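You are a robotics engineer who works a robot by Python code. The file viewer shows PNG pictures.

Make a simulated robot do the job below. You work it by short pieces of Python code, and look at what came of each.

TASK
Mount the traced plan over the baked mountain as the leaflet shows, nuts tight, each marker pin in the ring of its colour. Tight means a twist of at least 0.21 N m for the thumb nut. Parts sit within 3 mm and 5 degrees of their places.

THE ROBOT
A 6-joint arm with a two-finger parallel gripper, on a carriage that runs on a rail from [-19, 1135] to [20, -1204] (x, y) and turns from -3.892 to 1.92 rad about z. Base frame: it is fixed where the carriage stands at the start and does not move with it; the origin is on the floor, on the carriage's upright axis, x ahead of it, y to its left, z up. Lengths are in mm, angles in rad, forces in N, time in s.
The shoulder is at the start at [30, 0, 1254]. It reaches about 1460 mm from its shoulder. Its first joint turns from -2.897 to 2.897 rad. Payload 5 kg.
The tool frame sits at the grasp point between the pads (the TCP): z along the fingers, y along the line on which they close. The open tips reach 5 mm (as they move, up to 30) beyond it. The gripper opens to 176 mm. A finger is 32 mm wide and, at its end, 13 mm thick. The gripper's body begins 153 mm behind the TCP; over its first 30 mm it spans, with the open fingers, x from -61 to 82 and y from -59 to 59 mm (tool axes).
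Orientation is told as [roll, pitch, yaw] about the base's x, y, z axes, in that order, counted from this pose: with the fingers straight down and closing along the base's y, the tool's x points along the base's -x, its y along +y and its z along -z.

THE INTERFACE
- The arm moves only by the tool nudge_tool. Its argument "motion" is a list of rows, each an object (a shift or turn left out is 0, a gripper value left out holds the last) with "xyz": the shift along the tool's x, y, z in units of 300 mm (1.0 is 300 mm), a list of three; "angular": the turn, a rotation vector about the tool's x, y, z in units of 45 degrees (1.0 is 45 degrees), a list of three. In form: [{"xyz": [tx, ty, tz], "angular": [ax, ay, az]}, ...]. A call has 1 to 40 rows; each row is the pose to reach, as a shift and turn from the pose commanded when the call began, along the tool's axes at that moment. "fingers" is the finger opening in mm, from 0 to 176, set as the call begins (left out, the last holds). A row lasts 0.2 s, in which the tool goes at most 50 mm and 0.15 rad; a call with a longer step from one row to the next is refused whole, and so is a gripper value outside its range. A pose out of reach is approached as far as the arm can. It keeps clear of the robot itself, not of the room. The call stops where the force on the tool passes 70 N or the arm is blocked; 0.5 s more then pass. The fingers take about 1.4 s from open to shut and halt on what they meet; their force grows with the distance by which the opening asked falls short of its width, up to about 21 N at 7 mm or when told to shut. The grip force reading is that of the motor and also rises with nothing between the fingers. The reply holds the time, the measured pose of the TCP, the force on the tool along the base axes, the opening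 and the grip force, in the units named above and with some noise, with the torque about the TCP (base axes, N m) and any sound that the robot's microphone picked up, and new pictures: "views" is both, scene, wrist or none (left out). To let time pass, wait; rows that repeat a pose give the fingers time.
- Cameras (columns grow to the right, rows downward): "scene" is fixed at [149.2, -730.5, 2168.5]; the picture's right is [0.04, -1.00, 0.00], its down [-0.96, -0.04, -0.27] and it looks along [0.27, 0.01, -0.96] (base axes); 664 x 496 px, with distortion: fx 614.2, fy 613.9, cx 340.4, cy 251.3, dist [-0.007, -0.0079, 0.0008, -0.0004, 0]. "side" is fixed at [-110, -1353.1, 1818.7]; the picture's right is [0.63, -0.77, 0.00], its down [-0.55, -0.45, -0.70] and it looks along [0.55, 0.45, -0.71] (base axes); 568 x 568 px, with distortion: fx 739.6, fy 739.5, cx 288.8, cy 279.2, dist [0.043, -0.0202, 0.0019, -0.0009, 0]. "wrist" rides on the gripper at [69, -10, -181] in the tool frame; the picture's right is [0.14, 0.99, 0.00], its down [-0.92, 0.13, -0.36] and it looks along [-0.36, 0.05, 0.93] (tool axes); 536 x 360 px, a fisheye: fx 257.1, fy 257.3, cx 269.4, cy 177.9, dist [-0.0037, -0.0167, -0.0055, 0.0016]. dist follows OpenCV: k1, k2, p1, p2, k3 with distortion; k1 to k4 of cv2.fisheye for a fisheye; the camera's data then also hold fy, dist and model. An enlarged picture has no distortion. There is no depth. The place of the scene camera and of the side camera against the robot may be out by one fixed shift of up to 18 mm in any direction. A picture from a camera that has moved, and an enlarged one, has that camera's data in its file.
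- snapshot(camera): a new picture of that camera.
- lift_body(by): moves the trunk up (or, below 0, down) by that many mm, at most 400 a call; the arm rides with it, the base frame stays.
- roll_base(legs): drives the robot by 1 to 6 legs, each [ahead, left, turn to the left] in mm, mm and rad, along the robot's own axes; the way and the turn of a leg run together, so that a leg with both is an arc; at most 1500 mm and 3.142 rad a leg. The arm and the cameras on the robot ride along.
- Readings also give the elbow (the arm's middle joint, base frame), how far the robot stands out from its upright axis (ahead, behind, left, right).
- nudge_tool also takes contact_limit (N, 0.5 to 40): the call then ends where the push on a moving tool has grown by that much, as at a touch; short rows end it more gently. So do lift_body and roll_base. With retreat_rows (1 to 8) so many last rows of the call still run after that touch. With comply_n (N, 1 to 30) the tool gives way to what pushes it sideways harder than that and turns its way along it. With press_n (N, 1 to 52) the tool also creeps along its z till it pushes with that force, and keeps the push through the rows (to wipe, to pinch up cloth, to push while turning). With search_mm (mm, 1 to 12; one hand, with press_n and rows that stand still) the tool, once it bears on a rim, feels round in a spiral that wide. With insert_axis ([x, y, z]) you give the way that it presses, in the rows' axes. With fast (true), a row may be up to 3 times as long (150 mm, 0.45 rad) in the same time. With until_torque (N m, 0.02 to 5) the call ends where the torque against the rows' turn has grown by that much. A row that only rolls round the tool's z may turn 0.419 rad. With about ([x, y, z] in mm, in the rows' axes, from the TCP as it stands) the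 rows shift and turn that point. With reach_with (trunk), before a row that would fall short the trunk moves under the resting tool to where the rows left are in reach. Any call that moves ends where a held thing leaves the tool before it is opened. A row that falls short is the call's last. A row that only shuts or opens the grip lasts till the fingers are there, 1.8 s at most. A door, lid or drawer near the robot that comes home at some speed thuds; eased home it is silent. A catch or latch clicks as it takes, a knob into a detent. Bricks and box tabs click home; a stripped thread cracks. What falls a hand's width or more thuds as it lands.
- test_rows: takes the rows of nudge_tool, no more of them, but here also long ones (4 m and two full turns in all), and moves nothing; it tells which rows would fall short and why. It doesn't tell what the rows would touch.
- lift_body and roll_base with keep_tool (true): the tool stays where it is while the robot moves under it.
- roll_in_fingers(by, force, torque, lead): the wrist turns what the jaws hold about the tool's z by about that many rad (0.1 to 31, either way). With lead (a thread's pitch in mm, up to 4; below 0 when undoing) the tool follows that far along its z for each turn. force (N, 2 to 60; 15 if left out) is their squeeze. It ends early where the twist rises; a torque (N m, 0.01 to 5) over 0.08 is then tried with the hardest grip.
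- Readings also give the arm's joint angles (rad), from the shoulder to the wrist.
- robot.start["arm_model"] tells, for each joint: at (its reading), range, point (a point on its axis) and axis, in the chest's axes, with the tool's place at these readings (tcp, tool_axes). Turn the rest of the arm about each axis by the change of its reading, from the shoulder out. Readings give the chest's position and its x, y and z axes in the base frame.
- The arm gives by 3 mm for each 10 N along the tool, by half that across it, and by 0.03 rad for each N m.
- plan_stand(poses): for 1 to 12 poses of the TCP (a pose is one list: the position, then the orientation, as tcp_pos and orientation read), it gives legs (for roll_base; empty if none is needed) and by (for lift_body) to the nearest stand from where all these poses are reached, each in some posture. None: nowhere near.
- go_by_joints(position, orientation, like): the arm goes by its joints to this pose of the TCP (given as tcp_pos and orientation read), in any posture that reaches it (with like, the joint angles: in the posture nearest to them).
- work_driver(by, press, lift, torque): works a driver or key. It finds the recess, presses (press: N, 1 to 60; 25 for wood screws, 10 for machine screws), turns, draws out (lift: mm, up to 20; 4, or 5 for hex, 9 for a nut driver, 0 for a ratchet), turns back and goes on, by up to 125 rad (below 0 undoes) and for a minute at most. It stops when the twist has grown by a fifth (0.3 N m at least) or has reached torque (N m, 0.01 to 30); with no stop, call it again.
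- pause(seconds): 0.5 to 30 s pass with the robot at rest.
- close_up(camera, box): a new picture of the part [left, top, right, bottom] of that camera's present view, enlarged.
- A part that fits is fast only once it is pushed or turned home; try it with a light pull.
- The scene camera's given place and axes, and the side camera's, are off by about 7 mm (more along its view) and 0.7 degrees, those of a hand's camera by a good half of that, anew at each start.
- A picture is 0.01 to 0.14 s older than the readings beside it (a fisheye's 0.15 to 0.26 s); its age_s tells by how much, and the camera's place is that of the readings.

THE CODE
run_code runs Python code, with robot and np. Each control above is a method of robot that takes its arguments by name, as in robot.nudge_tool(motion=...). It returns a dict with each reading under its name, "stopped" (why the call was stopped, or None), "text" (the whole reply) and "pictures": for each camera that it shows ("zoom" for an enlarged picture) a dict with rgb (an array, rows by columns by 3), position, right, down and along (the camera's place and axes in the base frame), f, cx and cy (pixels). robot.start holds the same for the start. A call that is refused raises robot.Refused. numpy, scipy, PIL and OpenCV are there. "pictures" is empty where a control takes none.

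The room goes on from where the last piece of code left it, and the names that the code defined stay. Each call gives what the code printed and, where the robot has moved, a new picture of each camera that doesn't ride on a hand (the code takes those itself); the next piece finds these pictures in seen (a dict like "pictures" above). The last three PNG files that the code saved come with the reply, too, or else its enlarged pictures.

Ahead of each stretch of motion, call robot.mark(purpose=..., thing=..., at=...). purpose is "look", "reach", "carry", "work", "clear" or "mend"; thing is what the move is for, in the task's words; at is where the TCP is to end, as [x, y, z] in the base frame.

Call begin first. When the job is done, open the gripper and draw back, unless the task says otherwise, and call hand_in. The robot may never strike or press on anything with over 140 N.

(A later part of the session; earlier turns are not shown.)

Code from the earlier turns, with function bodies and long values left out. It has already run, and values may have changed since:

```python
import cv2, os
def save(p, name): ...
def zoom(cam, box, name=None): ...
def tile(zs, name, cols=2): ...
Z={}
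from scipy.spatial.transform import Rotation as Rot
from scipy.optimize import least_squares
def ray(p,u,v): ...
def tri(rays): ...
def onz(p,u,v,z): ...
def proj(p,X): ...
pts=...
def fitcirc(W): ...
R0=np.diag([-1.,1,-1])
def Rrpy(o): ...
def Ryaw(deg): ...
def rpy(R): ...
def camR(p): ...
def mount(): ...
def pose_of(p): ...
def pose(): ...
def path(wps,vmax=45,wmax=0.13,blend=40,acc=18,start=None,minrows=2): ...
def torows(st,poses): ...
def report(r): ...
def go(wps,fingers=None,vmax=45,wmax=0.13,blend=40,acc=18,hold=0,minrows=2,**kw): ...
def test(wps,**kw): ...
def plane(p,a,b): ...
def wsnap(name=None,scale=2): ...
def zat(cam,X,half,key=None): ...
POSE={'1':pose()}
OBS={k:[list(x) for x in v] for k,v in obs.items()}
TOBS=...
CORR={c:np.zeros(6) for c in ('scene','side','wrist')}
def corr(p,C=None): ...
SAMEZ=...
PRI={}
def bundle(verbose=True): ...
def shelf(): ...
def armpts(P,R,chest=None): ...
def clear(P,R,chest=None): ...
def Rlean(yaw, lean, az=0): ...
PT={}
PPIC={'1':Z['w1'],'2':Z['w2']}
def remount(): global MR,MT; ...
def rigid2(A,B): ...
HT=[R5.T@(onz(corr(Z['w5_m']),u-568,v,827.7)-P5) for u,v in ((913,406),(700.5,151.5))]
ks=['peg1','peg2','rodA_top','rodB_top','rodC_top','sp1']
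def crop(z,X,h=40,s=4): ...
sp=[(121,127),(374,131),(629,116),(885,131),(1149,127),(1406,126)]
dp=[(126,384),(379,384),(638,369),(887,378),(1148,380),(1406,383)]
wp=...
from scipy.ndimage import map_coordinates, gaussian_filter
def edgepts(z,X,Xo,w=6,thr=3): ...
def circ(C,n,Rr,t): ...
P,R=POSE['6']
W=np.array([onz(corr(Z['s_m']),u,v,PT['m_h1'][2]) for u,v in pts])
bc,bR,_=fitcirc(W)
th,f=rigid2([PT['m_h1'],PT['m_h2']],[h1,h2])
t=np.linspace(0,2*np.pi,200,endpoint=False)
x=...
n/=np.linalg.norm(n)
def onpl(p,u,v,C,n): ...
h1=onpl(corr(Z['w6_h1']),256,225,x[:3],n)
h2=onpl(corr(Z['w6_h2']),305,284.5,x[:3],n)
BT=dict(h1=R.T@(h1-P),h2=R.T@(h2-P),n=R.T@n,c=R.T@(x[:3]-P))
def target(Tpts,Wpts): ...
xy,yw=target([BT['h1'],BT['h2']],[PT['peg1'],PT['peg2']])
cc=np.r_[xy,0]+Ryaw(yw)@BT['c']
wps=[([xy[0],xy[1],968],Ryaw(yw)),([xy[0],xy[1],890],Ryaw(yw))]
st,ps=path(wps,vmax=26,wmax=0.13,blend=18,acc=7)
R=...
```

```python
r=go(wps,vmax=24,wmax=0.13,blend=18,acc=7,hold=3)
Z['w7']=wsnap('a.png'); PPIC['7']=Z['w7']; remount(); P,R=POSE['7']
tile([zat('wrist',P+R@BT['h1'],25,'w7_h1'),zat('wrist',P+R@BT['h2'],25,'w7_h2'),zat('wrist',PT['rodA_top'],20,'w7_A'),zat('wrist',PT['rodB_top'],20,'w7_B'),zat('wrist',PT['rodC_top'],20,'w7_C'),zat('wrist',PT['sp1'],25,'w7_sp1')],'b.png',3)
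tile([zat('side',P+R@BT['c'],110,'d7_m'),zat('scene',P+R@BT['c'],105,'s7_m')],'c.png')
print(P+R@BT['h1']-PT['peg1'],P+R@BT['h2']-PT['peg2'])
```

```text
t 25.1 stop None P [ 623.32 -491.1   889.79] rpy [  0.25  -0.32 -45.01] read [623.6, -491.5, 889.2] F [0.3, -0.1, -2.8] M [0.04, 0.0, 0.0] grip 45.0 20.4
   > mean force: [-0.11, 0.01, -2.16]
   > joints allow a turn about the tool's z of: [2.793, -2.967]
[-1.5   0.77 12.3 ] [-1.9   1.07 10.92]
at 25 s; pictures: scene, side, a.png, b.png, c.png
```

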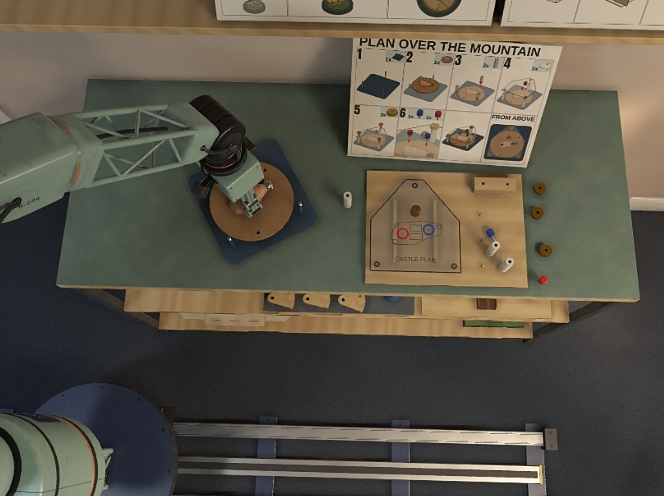

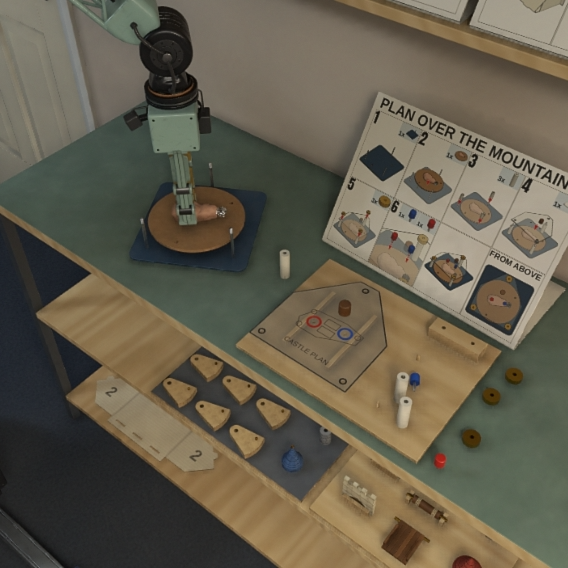

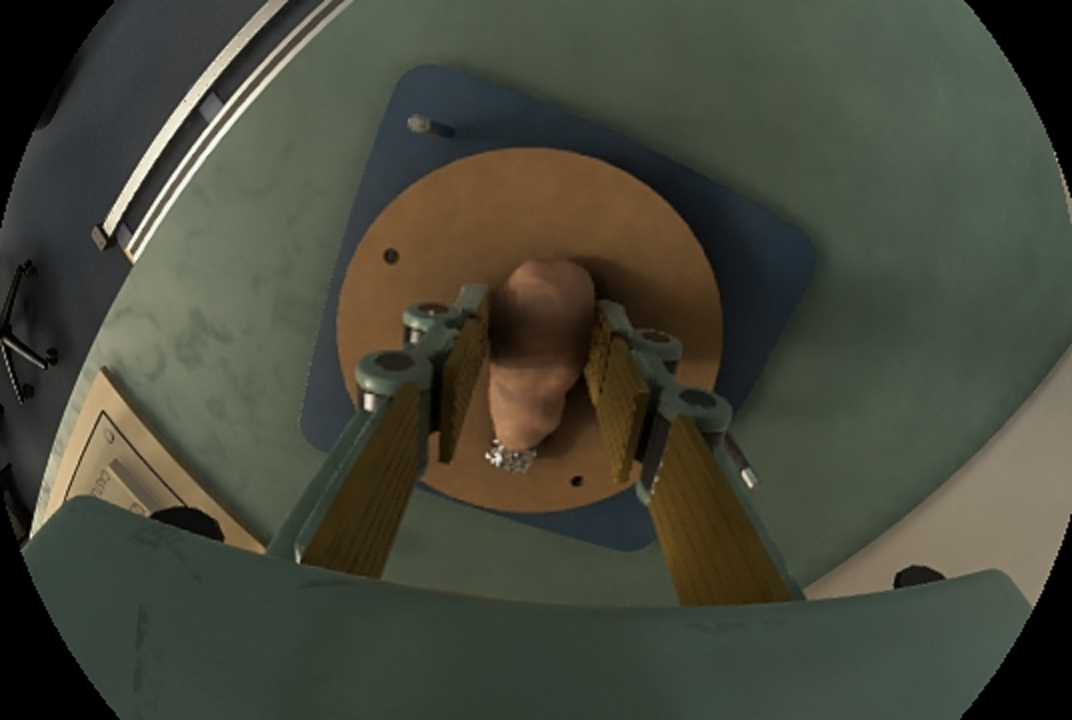

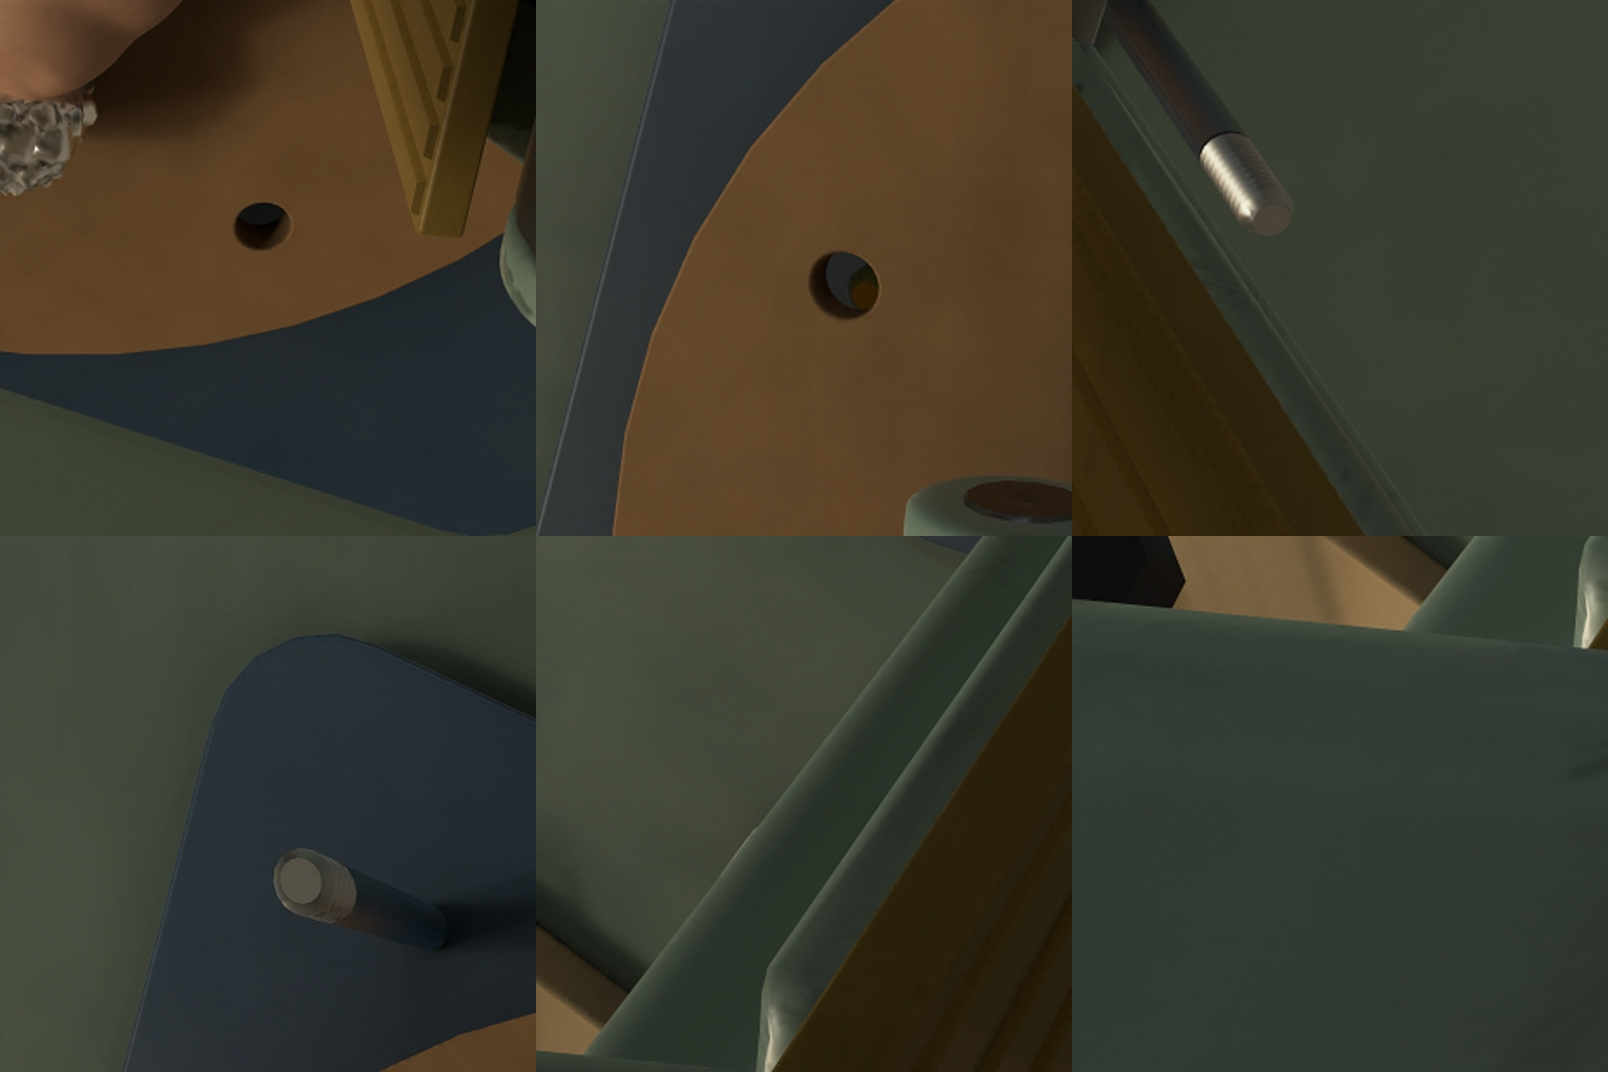

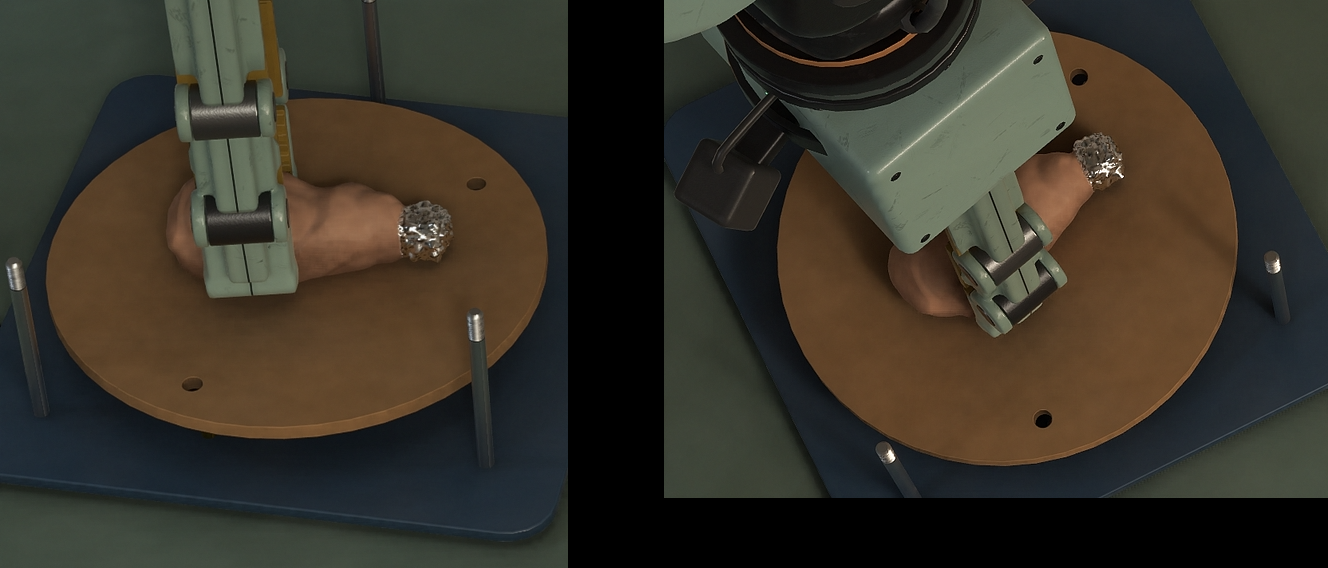

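```python
VIEW={}
def vkey(p): return tuple(np.round(p['position'],1))
def corr(p,C=None):
    C=CORR if C is None else C
    cam=p.get('cam','wrist'); c=C[cam]+(VIEW.get(vkey(p),0) if cam=='wrist' else 0); Rc=camR(p); R2=Rc@Rot.from_rotvec(c[3:]/1000).as_matrix()
    q={k:v for k,v in p.items()}; q['position']=np.array(p['position'])+Rc@c[:3]; q['right'],q['down'],q['along']=R2.T
    return q
VS=np.array([0.25,0.25,0.25,1.2,1.2,1.2])
def bundle(verbose=True):
    names=list(OBS); tn=list(TOBS)
    for k in names:
        if k not in PT: PT[k]=tri([ray(corr(Z[o[0]]),o[1],o[2]) for o in OBS[k]])[0]
    L=[]
    for i,k in enumerate(names):
        for o in OBS[k]: L.append((k,i,o,None))
    for i,k in enumerate(tn):
        for o in TOBS[k][1]: L.append((k,len(names)+i,o,POSE[TOBS[k][0][0]]))
    vk=list(dict.fromkeys([vkey(Z[o[0]]) for _,_,o,t in L if Z[o[0]]['cam']=='wrist' and t is None])); nv=len(vk)
    vi=np.array([vk.index(vkey(Z[o[0]])) if Z[o[0]]['cam']=='wrist' and t is None else nv for _,_,o,t in L])
    x0=np.r_[CORR['scene'],CORR['side'],CORR['wrist'],np.ravel([VIEW.get(k,np.zeros(6)) for k in vk]),np.ravel([PT[k] for k in names]),np.ravel([PT.get(k,TOBS[k][0][1]) for k in tn])]
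    o0=18+6*nv
    ci=np.array([['scene','side','wrist'].index(Z[o[0]]['cam']) for _,_,o,_ in L]); pi=np.array([i for _,i,_,_ in L])
    Rc=np.array([camR(Z[o[0]]) for _,_,o,_ in L]); Pc=np.array([Z[o[0]]['position'] for _,_,o,_ in L])
    dc=np.array([camR(Z[o[0]]).T@ray(Z[o[0]],o[1],o[2])[1] for _,_,o,_ in L])
    sg=np.array([np.hypot((o[3] if len(o)>3 else 0.8)/Z[o[0]]['f'],0.0003 if (Z[o[0]]['cam']=='wrist' or t is not None) else 0.00007) for _,_,o,t in L])
    Rt=np.array([np.eye(3) if t is None else t[1] for *_,t in L]); Pt=np.array([np.zeros(3) if t is None else t[0] for *_,t in L])
    gi=[[names.index(k) for k in g if k in names] for g in SAMEZ]
    def res(x,full=False):
        C=x[:18].reshape(3,6); V=np.r_[x[18:o0].reshape(-1,6),np.zeros((1,6))]; X=x[o0:].reshape(-1,3)
        CC=C[ci]+V[vi]; dR=Rot.from_rotvec(CC[:,3:]/1000).as_matrix()
        Xw=np.einsum('nij,nj->ni',Rt,X[pi])+Pt
        v=np.einsum('nji,nj->ni',Rc,Xw-Pc)-CC[:,:3]; v=np.einsum('nji,nj->ni',dR,v)
        n=np.linalg.norm(v,axis=1,keepdims=True); e=v/n-dc
        if full: return np.linalg.norm(e*n,axis=1)
        out=[(e/sg[:,None]).ravel(),C[0]/[12,12,17,10,10,10],C[1]/[12,12,17,10,10,10],C[2]/[3,3,6,6,6,6],(V[:-1]/VS).ravel()]
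        for g in gi: zz=X[g,2]; out.append((zz-zz.mean())/0.1)
        for i,k in enumerate(tn): out.append((X[len(names)+i]-TOBS[k][0][1])/TOBS[k][0][2])
        for k,(v_,s_) in PRI.items(): out.append((X[names.index(k)]-v_)/s_)
        return np.concatenate(out)
    s=least_squares(res,x0,loss='soft_l1',f_scale=2.0); x=s.x
    cov=np.linalg.inv(s.jac.T@s.jac); sd=np.sqrt(np.diag(cov))
    for i,c in enumerate(('scene','side','wrist')): CORR[c]=x[6*i:6*i+6]
    print('wrist',CORR['wrist'],'+-',sd[12:18])
    for i,k in enumerate(vk): VIEW[k]=x[18+6*i:24+6*i]
    print('last views',[VIEW[k] for k in list(VIEW)[-3:]])
    X=x[o0:].reshape(-1,3); e=res(x,True); SD=sd[o0:].reshape(-1,3)
    for i,k in enumerate(names+tn):
        PT[k]=X[i]
        if verbose is True or (verbose and k in verbose): print(k,X[i],'sd',SD[i],'res',e[pi==i])
OBS['rodA_top'].append(['w7_A',1271.5-1072,220]); OBS['rodB_top'].append(['w7_B',300,881-536]); OBS['peg2'].append(['w7_h2',864-536,297,1.5])
OBS['m7_h1']=[['w7_h1',263,226],['d7_m',476.5,184],['s7_m',1079-664,77.5]]
OBS['m7_h2']=[['w7_h2',844.5-536,285.5],['d7_m',192,384.5],['s7_m',1043-664,419.5]]
bundle(['peg1','peg2','m7_h1','m7_h2','rodA_top','rodB_top','rodC_top','m4_h1','m4_h2','m2_h1','tipL1','tipL4'])
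print(PT['m7_h1']-PT['peg1'],PT['m7_h2']-PT['peg2']); print(VIEW)
```

```text
wrist [-0.55 -0.26 -9.06 -7.46  2.1   4.23] +- [0.43 0.71 1.14 2.11 1.66 2.04]
last views [array([ 0.07, -0.09, -0.02,  0.58,  0.44,  0.54]), array([-0.08,  0.05, -0.01, -0.27, -0.58, -0.16]), array([ 0.21,  0.1 ,  0.05, -0.62,  1.3 , -0.08])]
rodA_top [ 731.83 -448.96  903.45] sd [0.58 0.38 1.25] res [0.12 0.02 0.15 0.04]
rodB_top [ 527.44 -470.39  903.48] sd [0.35 0.39 1.25] res [0.02 0.04 0.03 0.01]
rodC_top [ 612.98 -616.8   903.47] sd [0.67 0.69 1.26] res [0.05 0.02 0.15]
peg1 [ 708.52 -529.54  842.45] sd [0.65 0.49 1.31] res [0.07 0.05 0.19]
peg2 [ 559.21 -526.82  842.47] sd [0.45 0.51 1.31] res [0.11 0.04 0.04 0.13]
m2_h1 [ 774.35 -120.82  827.05] sd [0.5  0.75 1.27] res [0.02 0.33 0.12]
m4_h1 [ 670.44 -121.23  827.03] sd [0.51 0.7  1.27] res [0.02 0.13]
m4_h2 [ 775.6  -227.87  827.04] sd [0.47 0.5  1.27] res [0.04 0.33]
m7_h1 [ 706.46 -527.28  854.99] sd [0.68 0.49 1.34] res [0.04 0.02 0.3 ]
m7_h2 [ 557.03 -524.05  853.51] sd [0.44 0.51 1.33] res [0.04 0.2  0.29]
tipL1 [ 16.29 -35.72  25.79] sd [0.42 0.26 1.34] res [0.74 0.38 0.17]
tipL4 [ 16.29 -38.16  26.86] sd [0.43 0.29 1.35] res [0.44 0.06]
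[-2.05  2.26 12.54] [-2.19  2.77 11.04]
{(np.float64(564.3), np.float64(-332.7), np.float64(1141.9)): array([-0.17, -0.05,  0.02, -0.05, -0.86, -0.11]), (np.float64(566.2), np.float64(-448.5), np.float64(1070.7)): array([ 0.07, -0.09, -0.02,  0.58,  0.44,  0.54]), (np.float64(718.5), np.float64(-313.0), np.float64(1071.7)): array([-0.08,  0.05, -0.01, -0.27, -0.58, -0.16]), (np.float64(714.6), np.float64(-276.4), np.float64(1045.2)): array([ 0.21,  0.1 ,  0.05, -0.62,  1.3 , -0.08])}
at 25 s; pictures: none, as the robot has not moved
```

```python
for k,pk in (('m7_h1','peg1'),('m7_h2','peg2')): print([ (onz(corr(Z[o[0]]),o[1],o[2],PT[k][2])-PT[pk])[:2] for o in OBS[k]])
P,R=pose(); BT['h1']=R.T@(PT['m7_h1']-P); BT['h2']=R.T@(PT['m7_h2']-P)
xy,yw=target([BT['h1'],BT['h2']],[PT['peg1'],PT['peg2']]); print(xy,yw)
def rowsto(poses,**kw):
    return report(robot.nudge_tool(motion=torows(pose(),[(np.array(p,float),R) for p,R in poses]),**kw))
robot.mark(purpose='carry',thing='baked mountain',at=[xy[0],xy[1],869])
r=rowsto([([xy[0],xy[1],z],Ryaw(yw)) for z in (888.5,887,885,883,881,878.5,876,873.5,871.5,870,868.5,867)],contact_limit=6)
Z['w8']=wsnap(); P,R=pose()
tile([zat('wrist',P+R@BT['h1'],25,'w8_h1'),zat('wrist',P+R@BT['h2'],25,'w8_h2'),zat('side',P+R@BT['c'],110,'d8_m'),zat('scene',P+R@BT['c'],105,'s8_m')],'c.png')
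```

```text
[array([-2.01,  2.27]), array([-2.11,  2.24]), array([-2.42,  2.14])]
[array([-2.15,  2.78]), array([-2.28,  2.99]), array([-2.47,  2.56])]
[ 625.52 -493.64] -44.81708865296073
t 27.3 stop stopped in row 8: the force on the tool changed by as much as was asked; the commanded pose now lies on the row's line, as far along as the tool got P [ 624.71 -494.95  877.02] rpy [  0.     0.25 -44.99] read [625.9, -493.8, 876.5] F [-2.7, 4.0, 0.0] M [0.31, 0.07, -0.1] grip 45.0 20.3
   > joints allow a turn about the tool's z of: [2.793, -2.967]
   > stopped in row 8: the force on the tool changed by as much as was asked; the commanded pose now lies on the row's line, as far along as the tool got
at 27 s; pictures: scene, side, c.png
```

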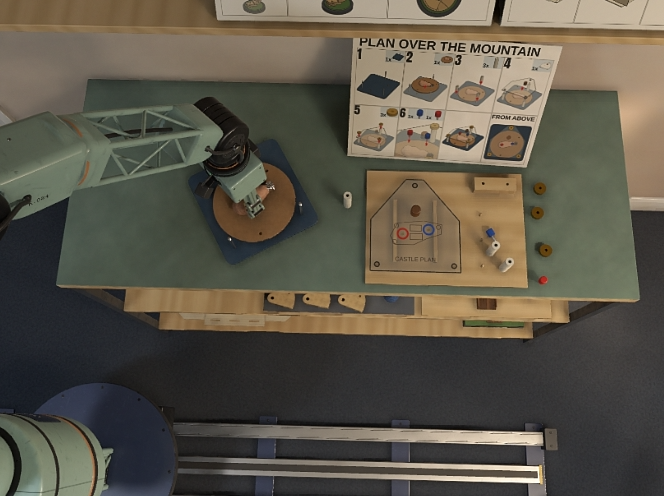

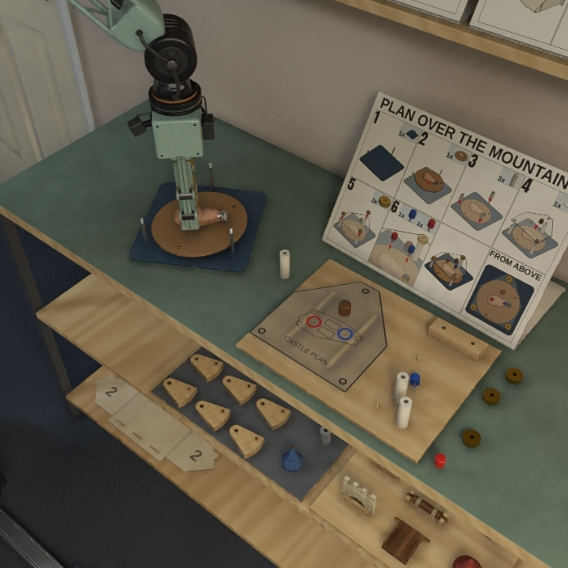

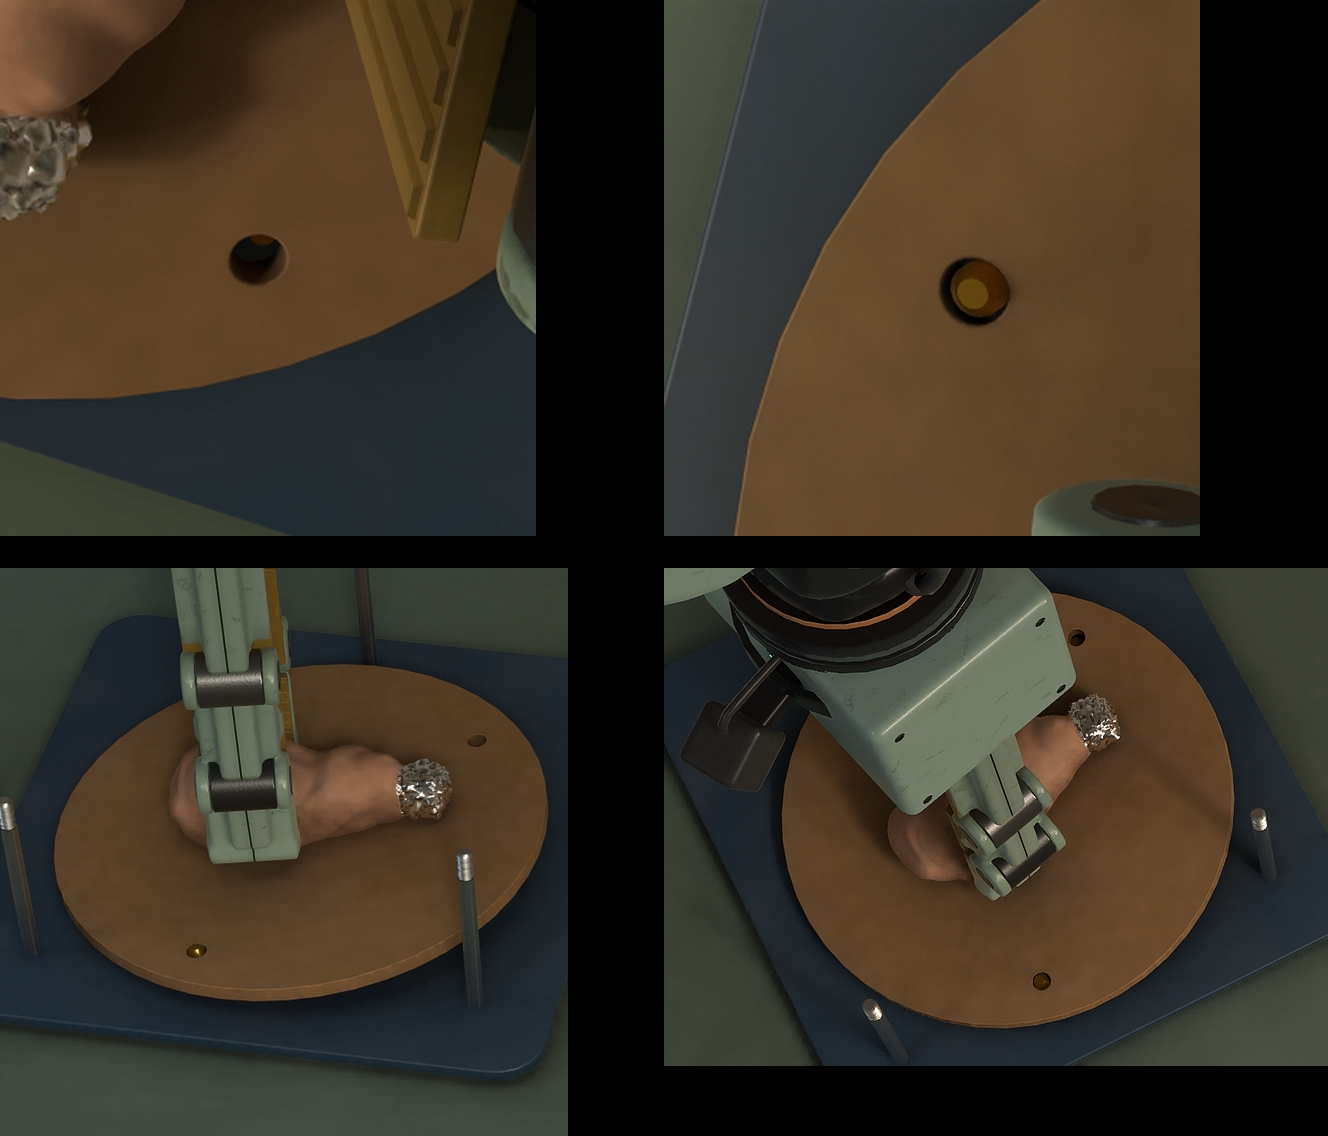

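```python
def tri_(*o):
    X,e=tri([ray(corr(Z[k]),u,v) for k,u,v in o]); return X,np.array(e)
a,e=tri_(('w8_h1',258,259),('d8_m',477,741-568),('s8_m',1076.5-664,637.5-568)); print(a-PT['peg1'],e)
b,e=tri_(('w8_h2',974-664,291),('d8_m',196.5,951-568),('s8_m',1041.5-664,981.5-568)); print(b-PT['peg2'],e)
print(tri_(('d8_m',477,741-568),('s8_m',1076.5-664,637.5-568))[0]-PT['peg1'])
print(onz(corr(Z['w8_h1']),263,236,842.5)-PT['peg1'],onz(corr(Z['w8_h2']),972-664,293.5,842.5)-PT['peg2'])
print(tri_(('d8_m',464,853-568),('s8_m',1258.5-664,815-568))[0]-PT['rodC_top'],tri_(('d8_m',5,801-568),('s8_m',869.5-664,1005.5-568))[0]-PT['rodB_top'])
```

```text
[-0.9  -1.9   5.48] [0.49 0.17 0.58]
[-0.71 -0.98 -1.07] [0.26 0.25 0.43]
[-0.09 -1.28  4.51]
[-0.45 -1.46  0.05] [-0.67 -1.25  0.03]
[-0.61 -0.4  -0.55] [-0.22 -0.52 -0.18]
at 27 s; pictures: none, as the robot has not moved
```

```python
P,R=pose(); x,y=P[0]-0.2,P[1]+1.5
r=rowsto([([x,y,z],R) for z in (877,876.5,875,873.5,872,870.5,869,867.5,866.5)],contact_limit=10)
Z['w8']=wsnap(); P,R=pose()
tile([zat('wrist',P+R@BT['h1'],25,'w8_h1'),zat('wrist',P+R@BT['h2'],25,'w8_h2'),zat('side',P+R@BT['c'],110,'d8_m'),zat('scene',P+R@BT['c'],105,'s8_m')],'c.png')
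```

```text
t 29.4 stop None P [ 625.59 -493.57  870.82] rpy [ -0.68   0.25 -44.99] read [627.3, -492.6, 870.7] F [1.4, 0.3, 5.9] M [-0.17, 0.37, -0.06] grip 45.0 20.1
   > joints allow a turn about the tool's z of: [2.793, -2.967]
at 29 s; pictures: scene, side, c.png
```

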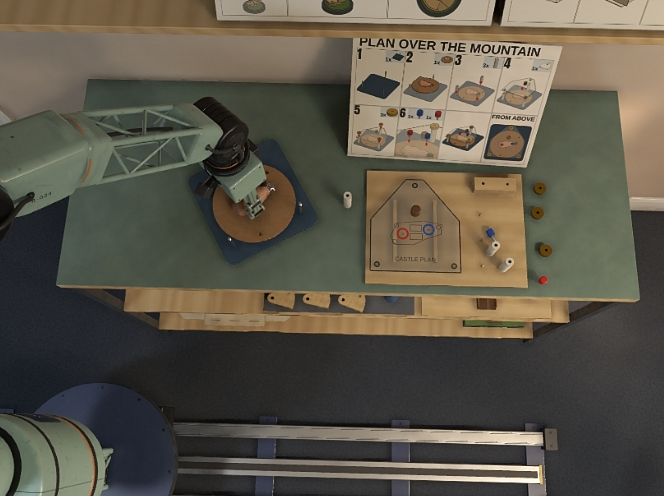

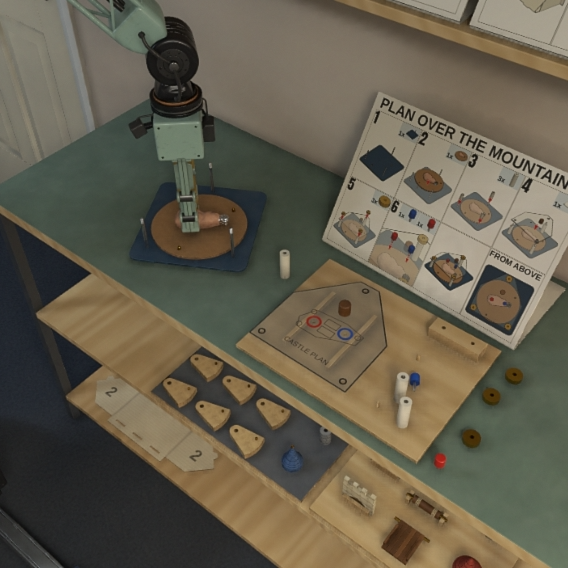

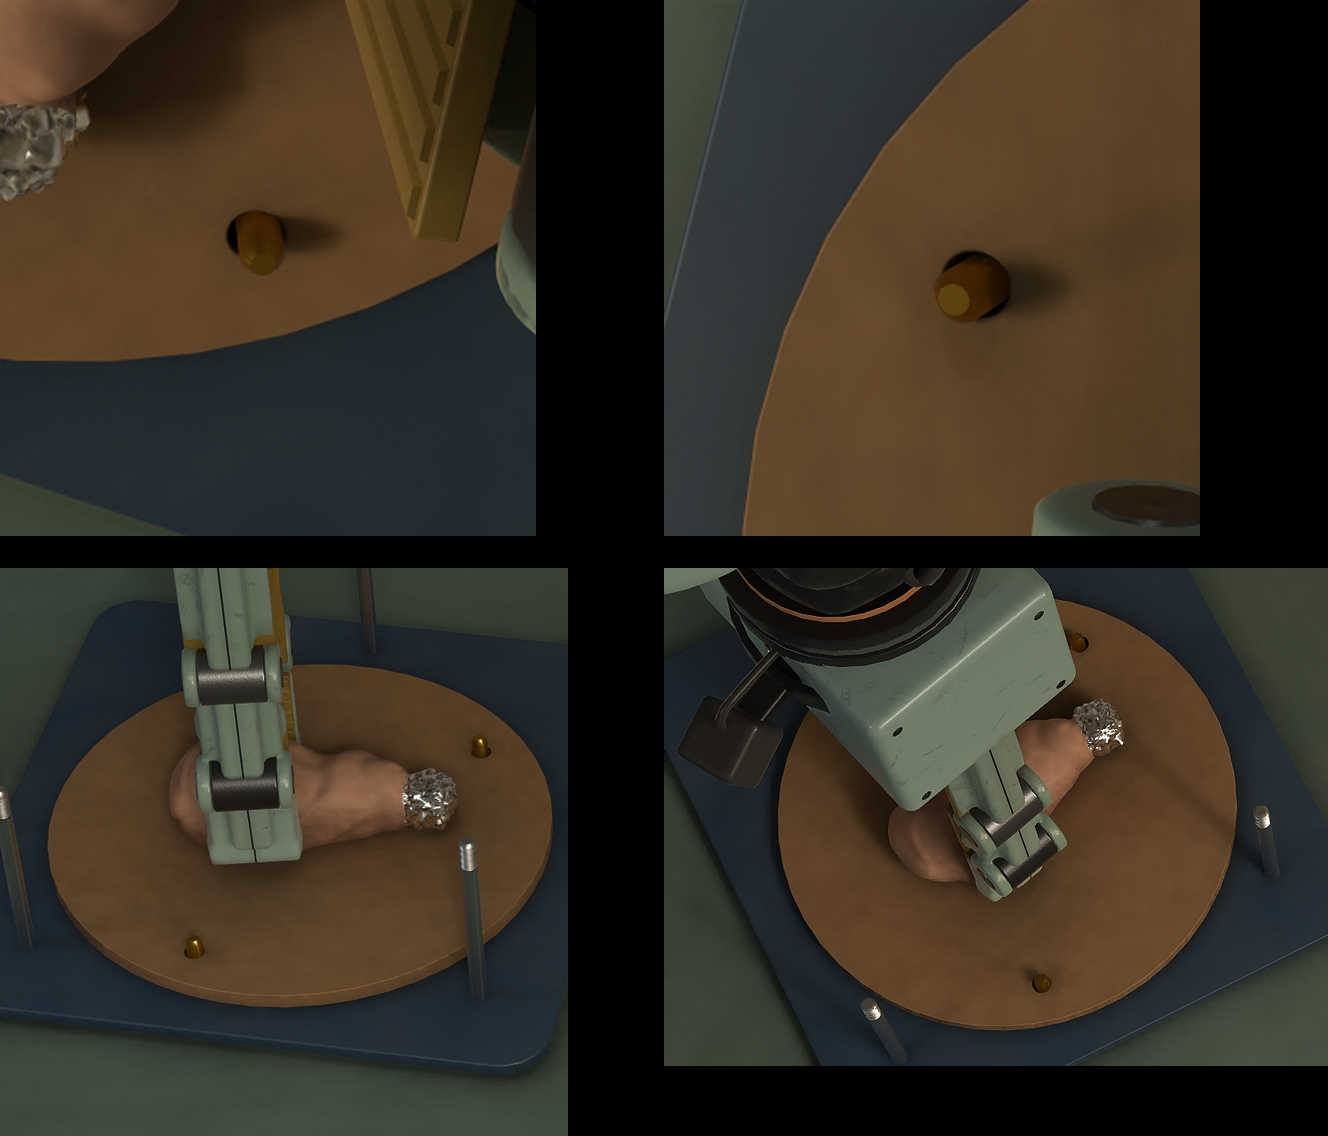

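```python
P,R=pose(); W=P-333*R[:,2]; ap,el=armpts(P,R); print(el,90-np.degrees(r['joint angles'][5]),shelf())
L=[]
for cam in ('side','scene'):
    z=zat(cam,W+[-30,20,30],120); im=np.ascontiguousarray(z['rgb']).astype(np.uint8).copy()
    for u,v in proj(corr(z),ap): cv2.circle(im,(int(u),int(v)),1,(255,0,0),-1)
    L.append(im)
tile(L,'a.png')
for x in (732,710,690):
    for y in (0,300,-450): print(x,y,[clear([x,-449,z],Ryaw(0),[-y*0.0167,y,1049]) for z in (922,933,938)])
```

```text
49.68200698842516 49.319996545711554 [array([ 722.34, -200.  , 1328.51]), array([ 727.44, -450.  , 1327.5 ]), array([  741.91, -1160.  ,  1324.64])]
732 0 [(-0.2, 40.3), (-5.8, 39.3), (-8.0, 38.8)]
732 300 [(14.3, 18.8), (5.6, 17.8), (2.0, 17.4)]
732 -450 [(4.6, 50.7), (-1.1, 49.6), (-1.8, 49.1)]
710 0 [(11.7, 41.8), (5.0, 40.8), (3.1, 40.3)]
710 300 [(22.0, 21.1), (13.2, 20.1), (9.0, 19.7)]
710 -450 [(19.9, 52.2), (13.8, 51.1), (12.0, 50.5)]
690 0 [(25.2, 43.1), (19.3, 42.1), (18.2, 41.6)]
690 300 [(31.4, 22.9), (22.1, 22.0), (17.1, 21.6)]
690 -450 [(34.7, 53.5), (31.0, 52.4), (27.8, 51.8)]
at 29 s; pictures: a.png
```

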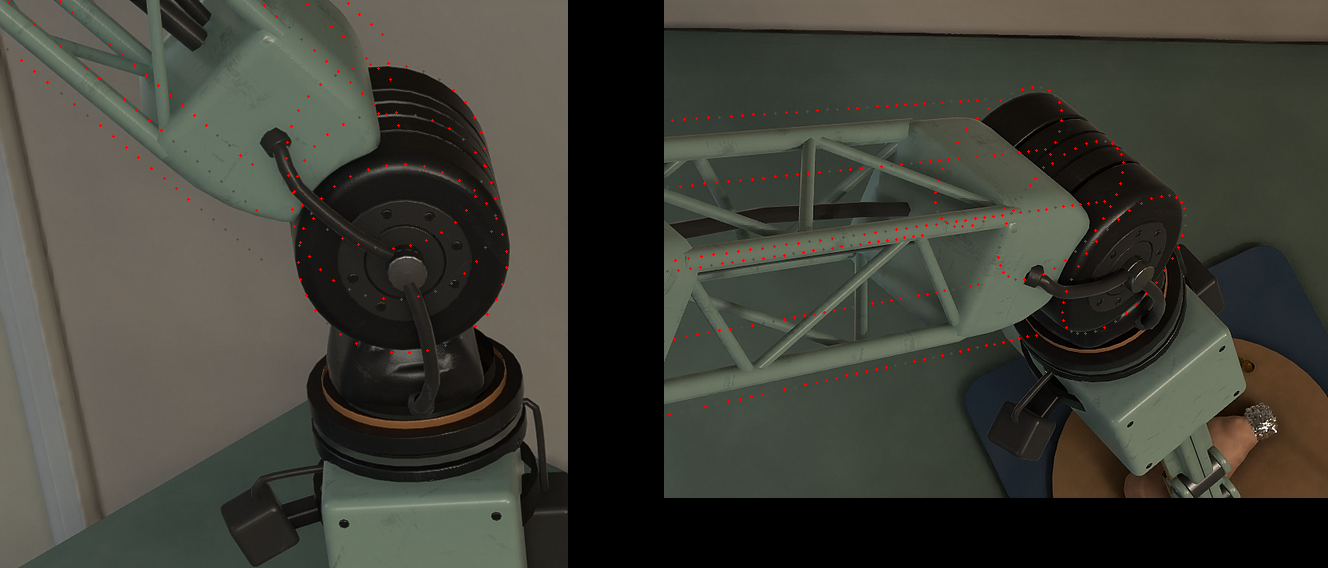

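```python
P,R=pose()
robot.mark(purpose='work',thing='base with the baked mountain',at=(P+[-42,0,0]).tolist())
r=rowsto([(P+[-d,0,3],R) for d in (1,3,6,10,14.5,19,23.5,28,32.5,36.5,39.5,41.5,42)],contact_limit=15)
P,R=pose()
tile([zat('side',P+[0,-20,-30],170,'d9_m'),zat('scene',P+[0,-20,-30],165,'s9_m')],'c.png')
```

```text
t 30.9 stop stopped in row 5: the force on the tool changed by as much as was asked; the commanded pose now lies on the row's line, as far along as the tool got P [ 625.09 -494.77  870.36] rpy [  0.08   0.07 -44.86] read [623.6, -493.6, 871.2] F [0.5, 3.6, 1.1] M [0.25, 0.0, 0.31] grip 45.0 20.5
   > joints allow a turn about the tool's z of: [2.793, -2.967]
   > stopped in row 5: the force on the tool changed by as much as was asked; the commanded pose now lies on the row's line, as far along as the tool got
at 31 s; pictures: scene, side, c.png
```

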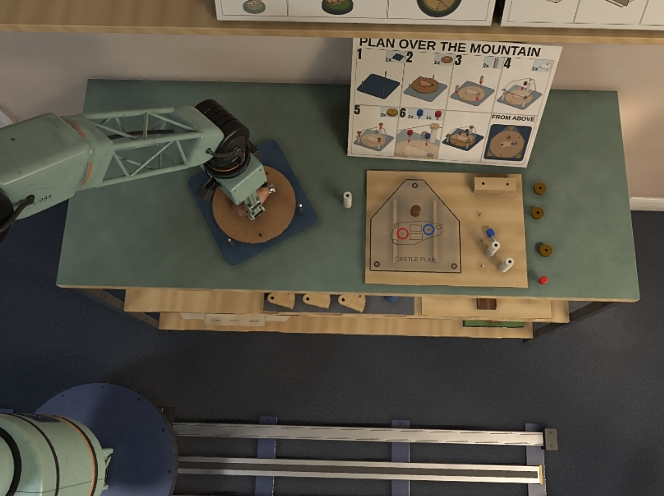

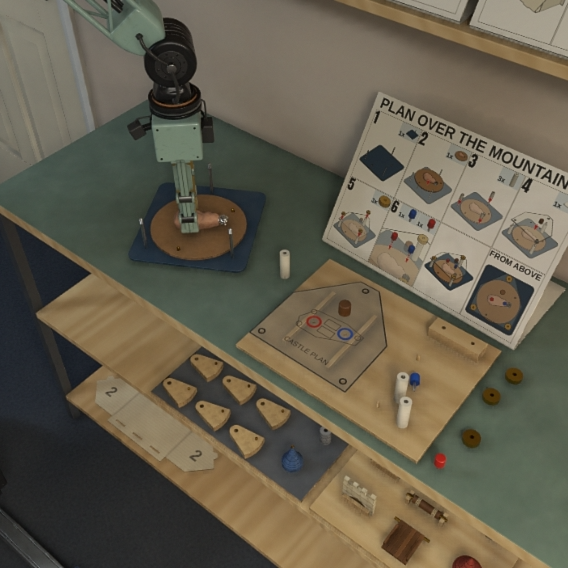

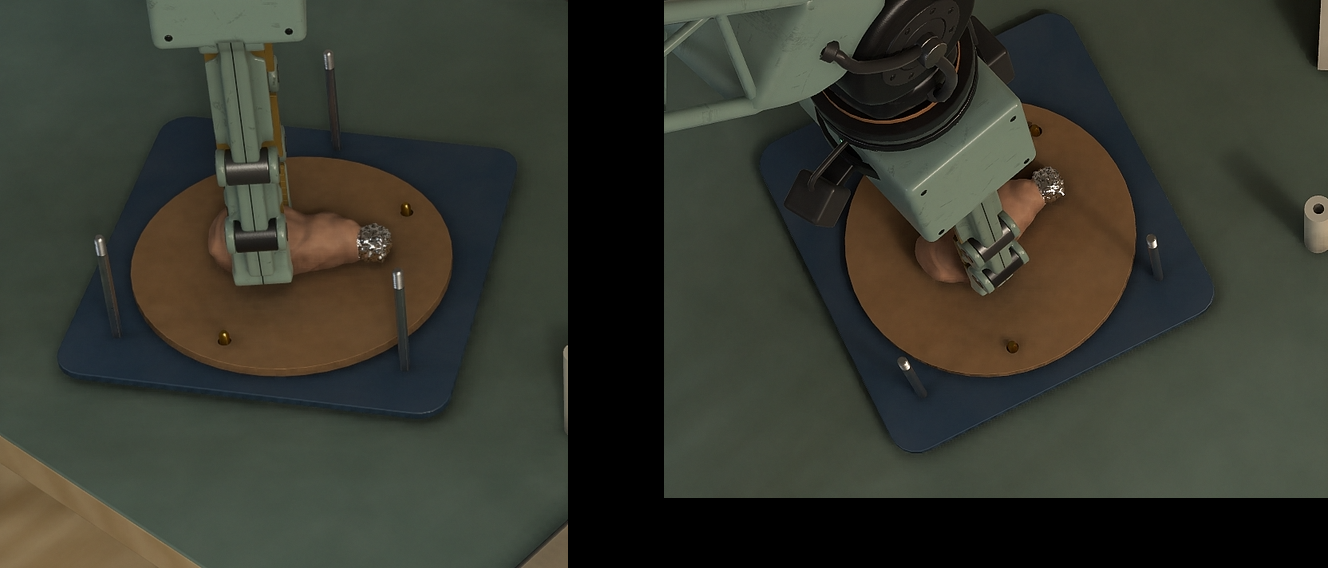

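```python
def track(k,cam,pre):
    old=Z[pre+'z_'+k]; new=crop(zat(cam,PT[k],70),PT[k],64,4)
    o=[x for x in OBS[k] if x[0]==pre+'z_'+k][0]; u,v=int(o[1]),int(o[2]); T=old['rgb'][v-40:v+60,u-45:u+45]
    m=cv2.matchTemplate(new['rgb'],T,cv2.TM_CCOEFF_NORMED); _,sc,_,loc=cv2.minMaxLoc(m)
    return onz(corr(new),loc[0]+45,loc[1]+40,PT[k][2])-onz(corr(old),u,v,PT[k][2]),round(sc,2)
for k in ('rodA_top','rodB_top','rodC_top'): print(k,track(k,'side','d'),track(k,'scene','s'))
```

```text
rodA_top (array([-1.98,  0.08,  0.  ]), 0.98) (array([7.35, 5.75, 0.  ]), 0.86)
rodB_top (array([-1.95,  0.22,  0.  ]), 0.98) (array([-1.89,  0.16,  0.  ]), 0.99)
rodC_top (array([-2.03,  0.16,  0.  ]), 0.93) (array([-2.07,  0.25,  0.  ]), 0.98)
at 31 s; pictures: 245_zoom.png, 246_zoom.png, 247_zoom.png
```

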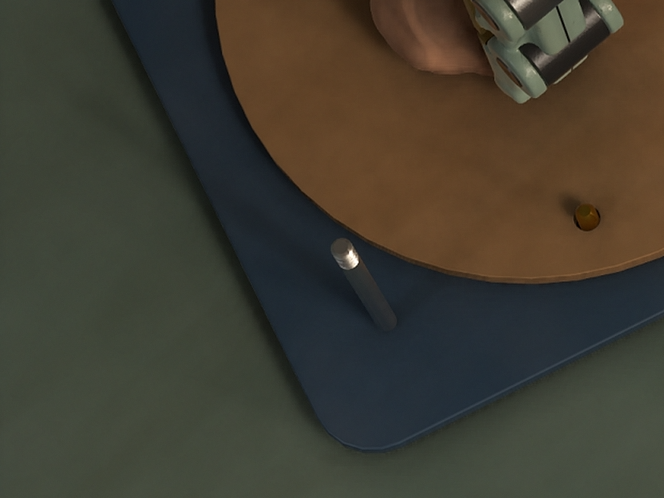

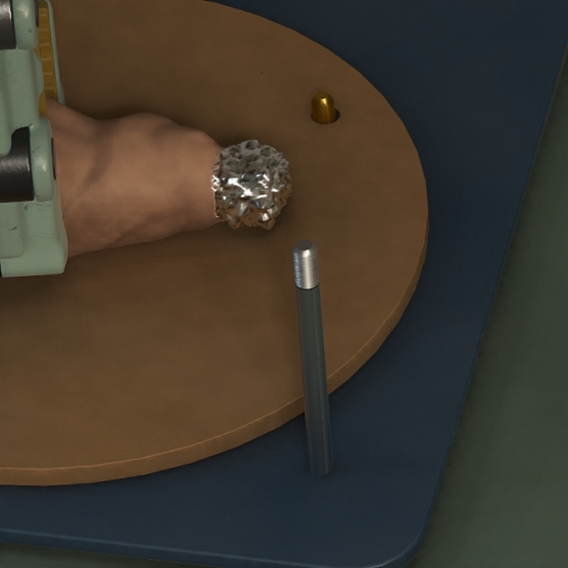

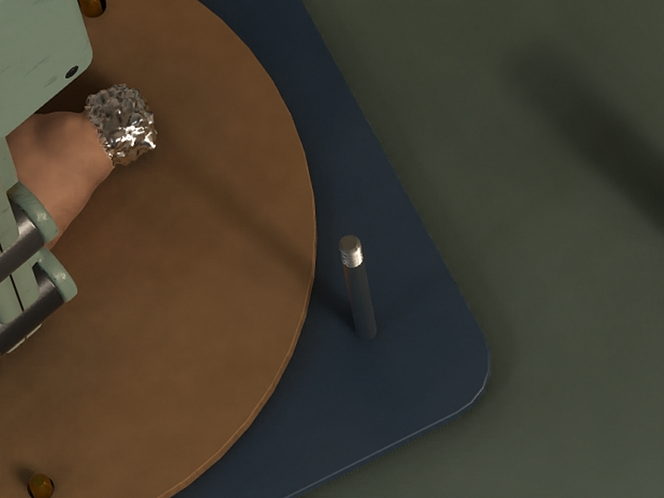

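```python
P,R=pose()
r=rowsto([(P+[-d,0.4,0],R) for d in (2,5,9,13,17,21,25,29,33,37,40,42,42,40)],contact_limit=28)
P,R=pose()
tile([zat('side',P+[0,-20,-30],170,'d9_m'),zat('scene',P+[0,-20,-30],165,'s9_m')],'c.png'); Z['w9']=wsnap('a.png')
```

```text
t 33.9 stop None P [ 587.95 -495.57  871.3 ] rpy [  0.47  -0.56 -44.76] read [587.3, -494.1, 870.6] F [10.8, 0.3, -1.9] M [0.08, -0.45, 0.23] grip 45.0 20.7
   > joints allow a turn about the tool's z of: [2.967, -2.967]
at 34 s; pictures: scene, side, c.png, a.png
```

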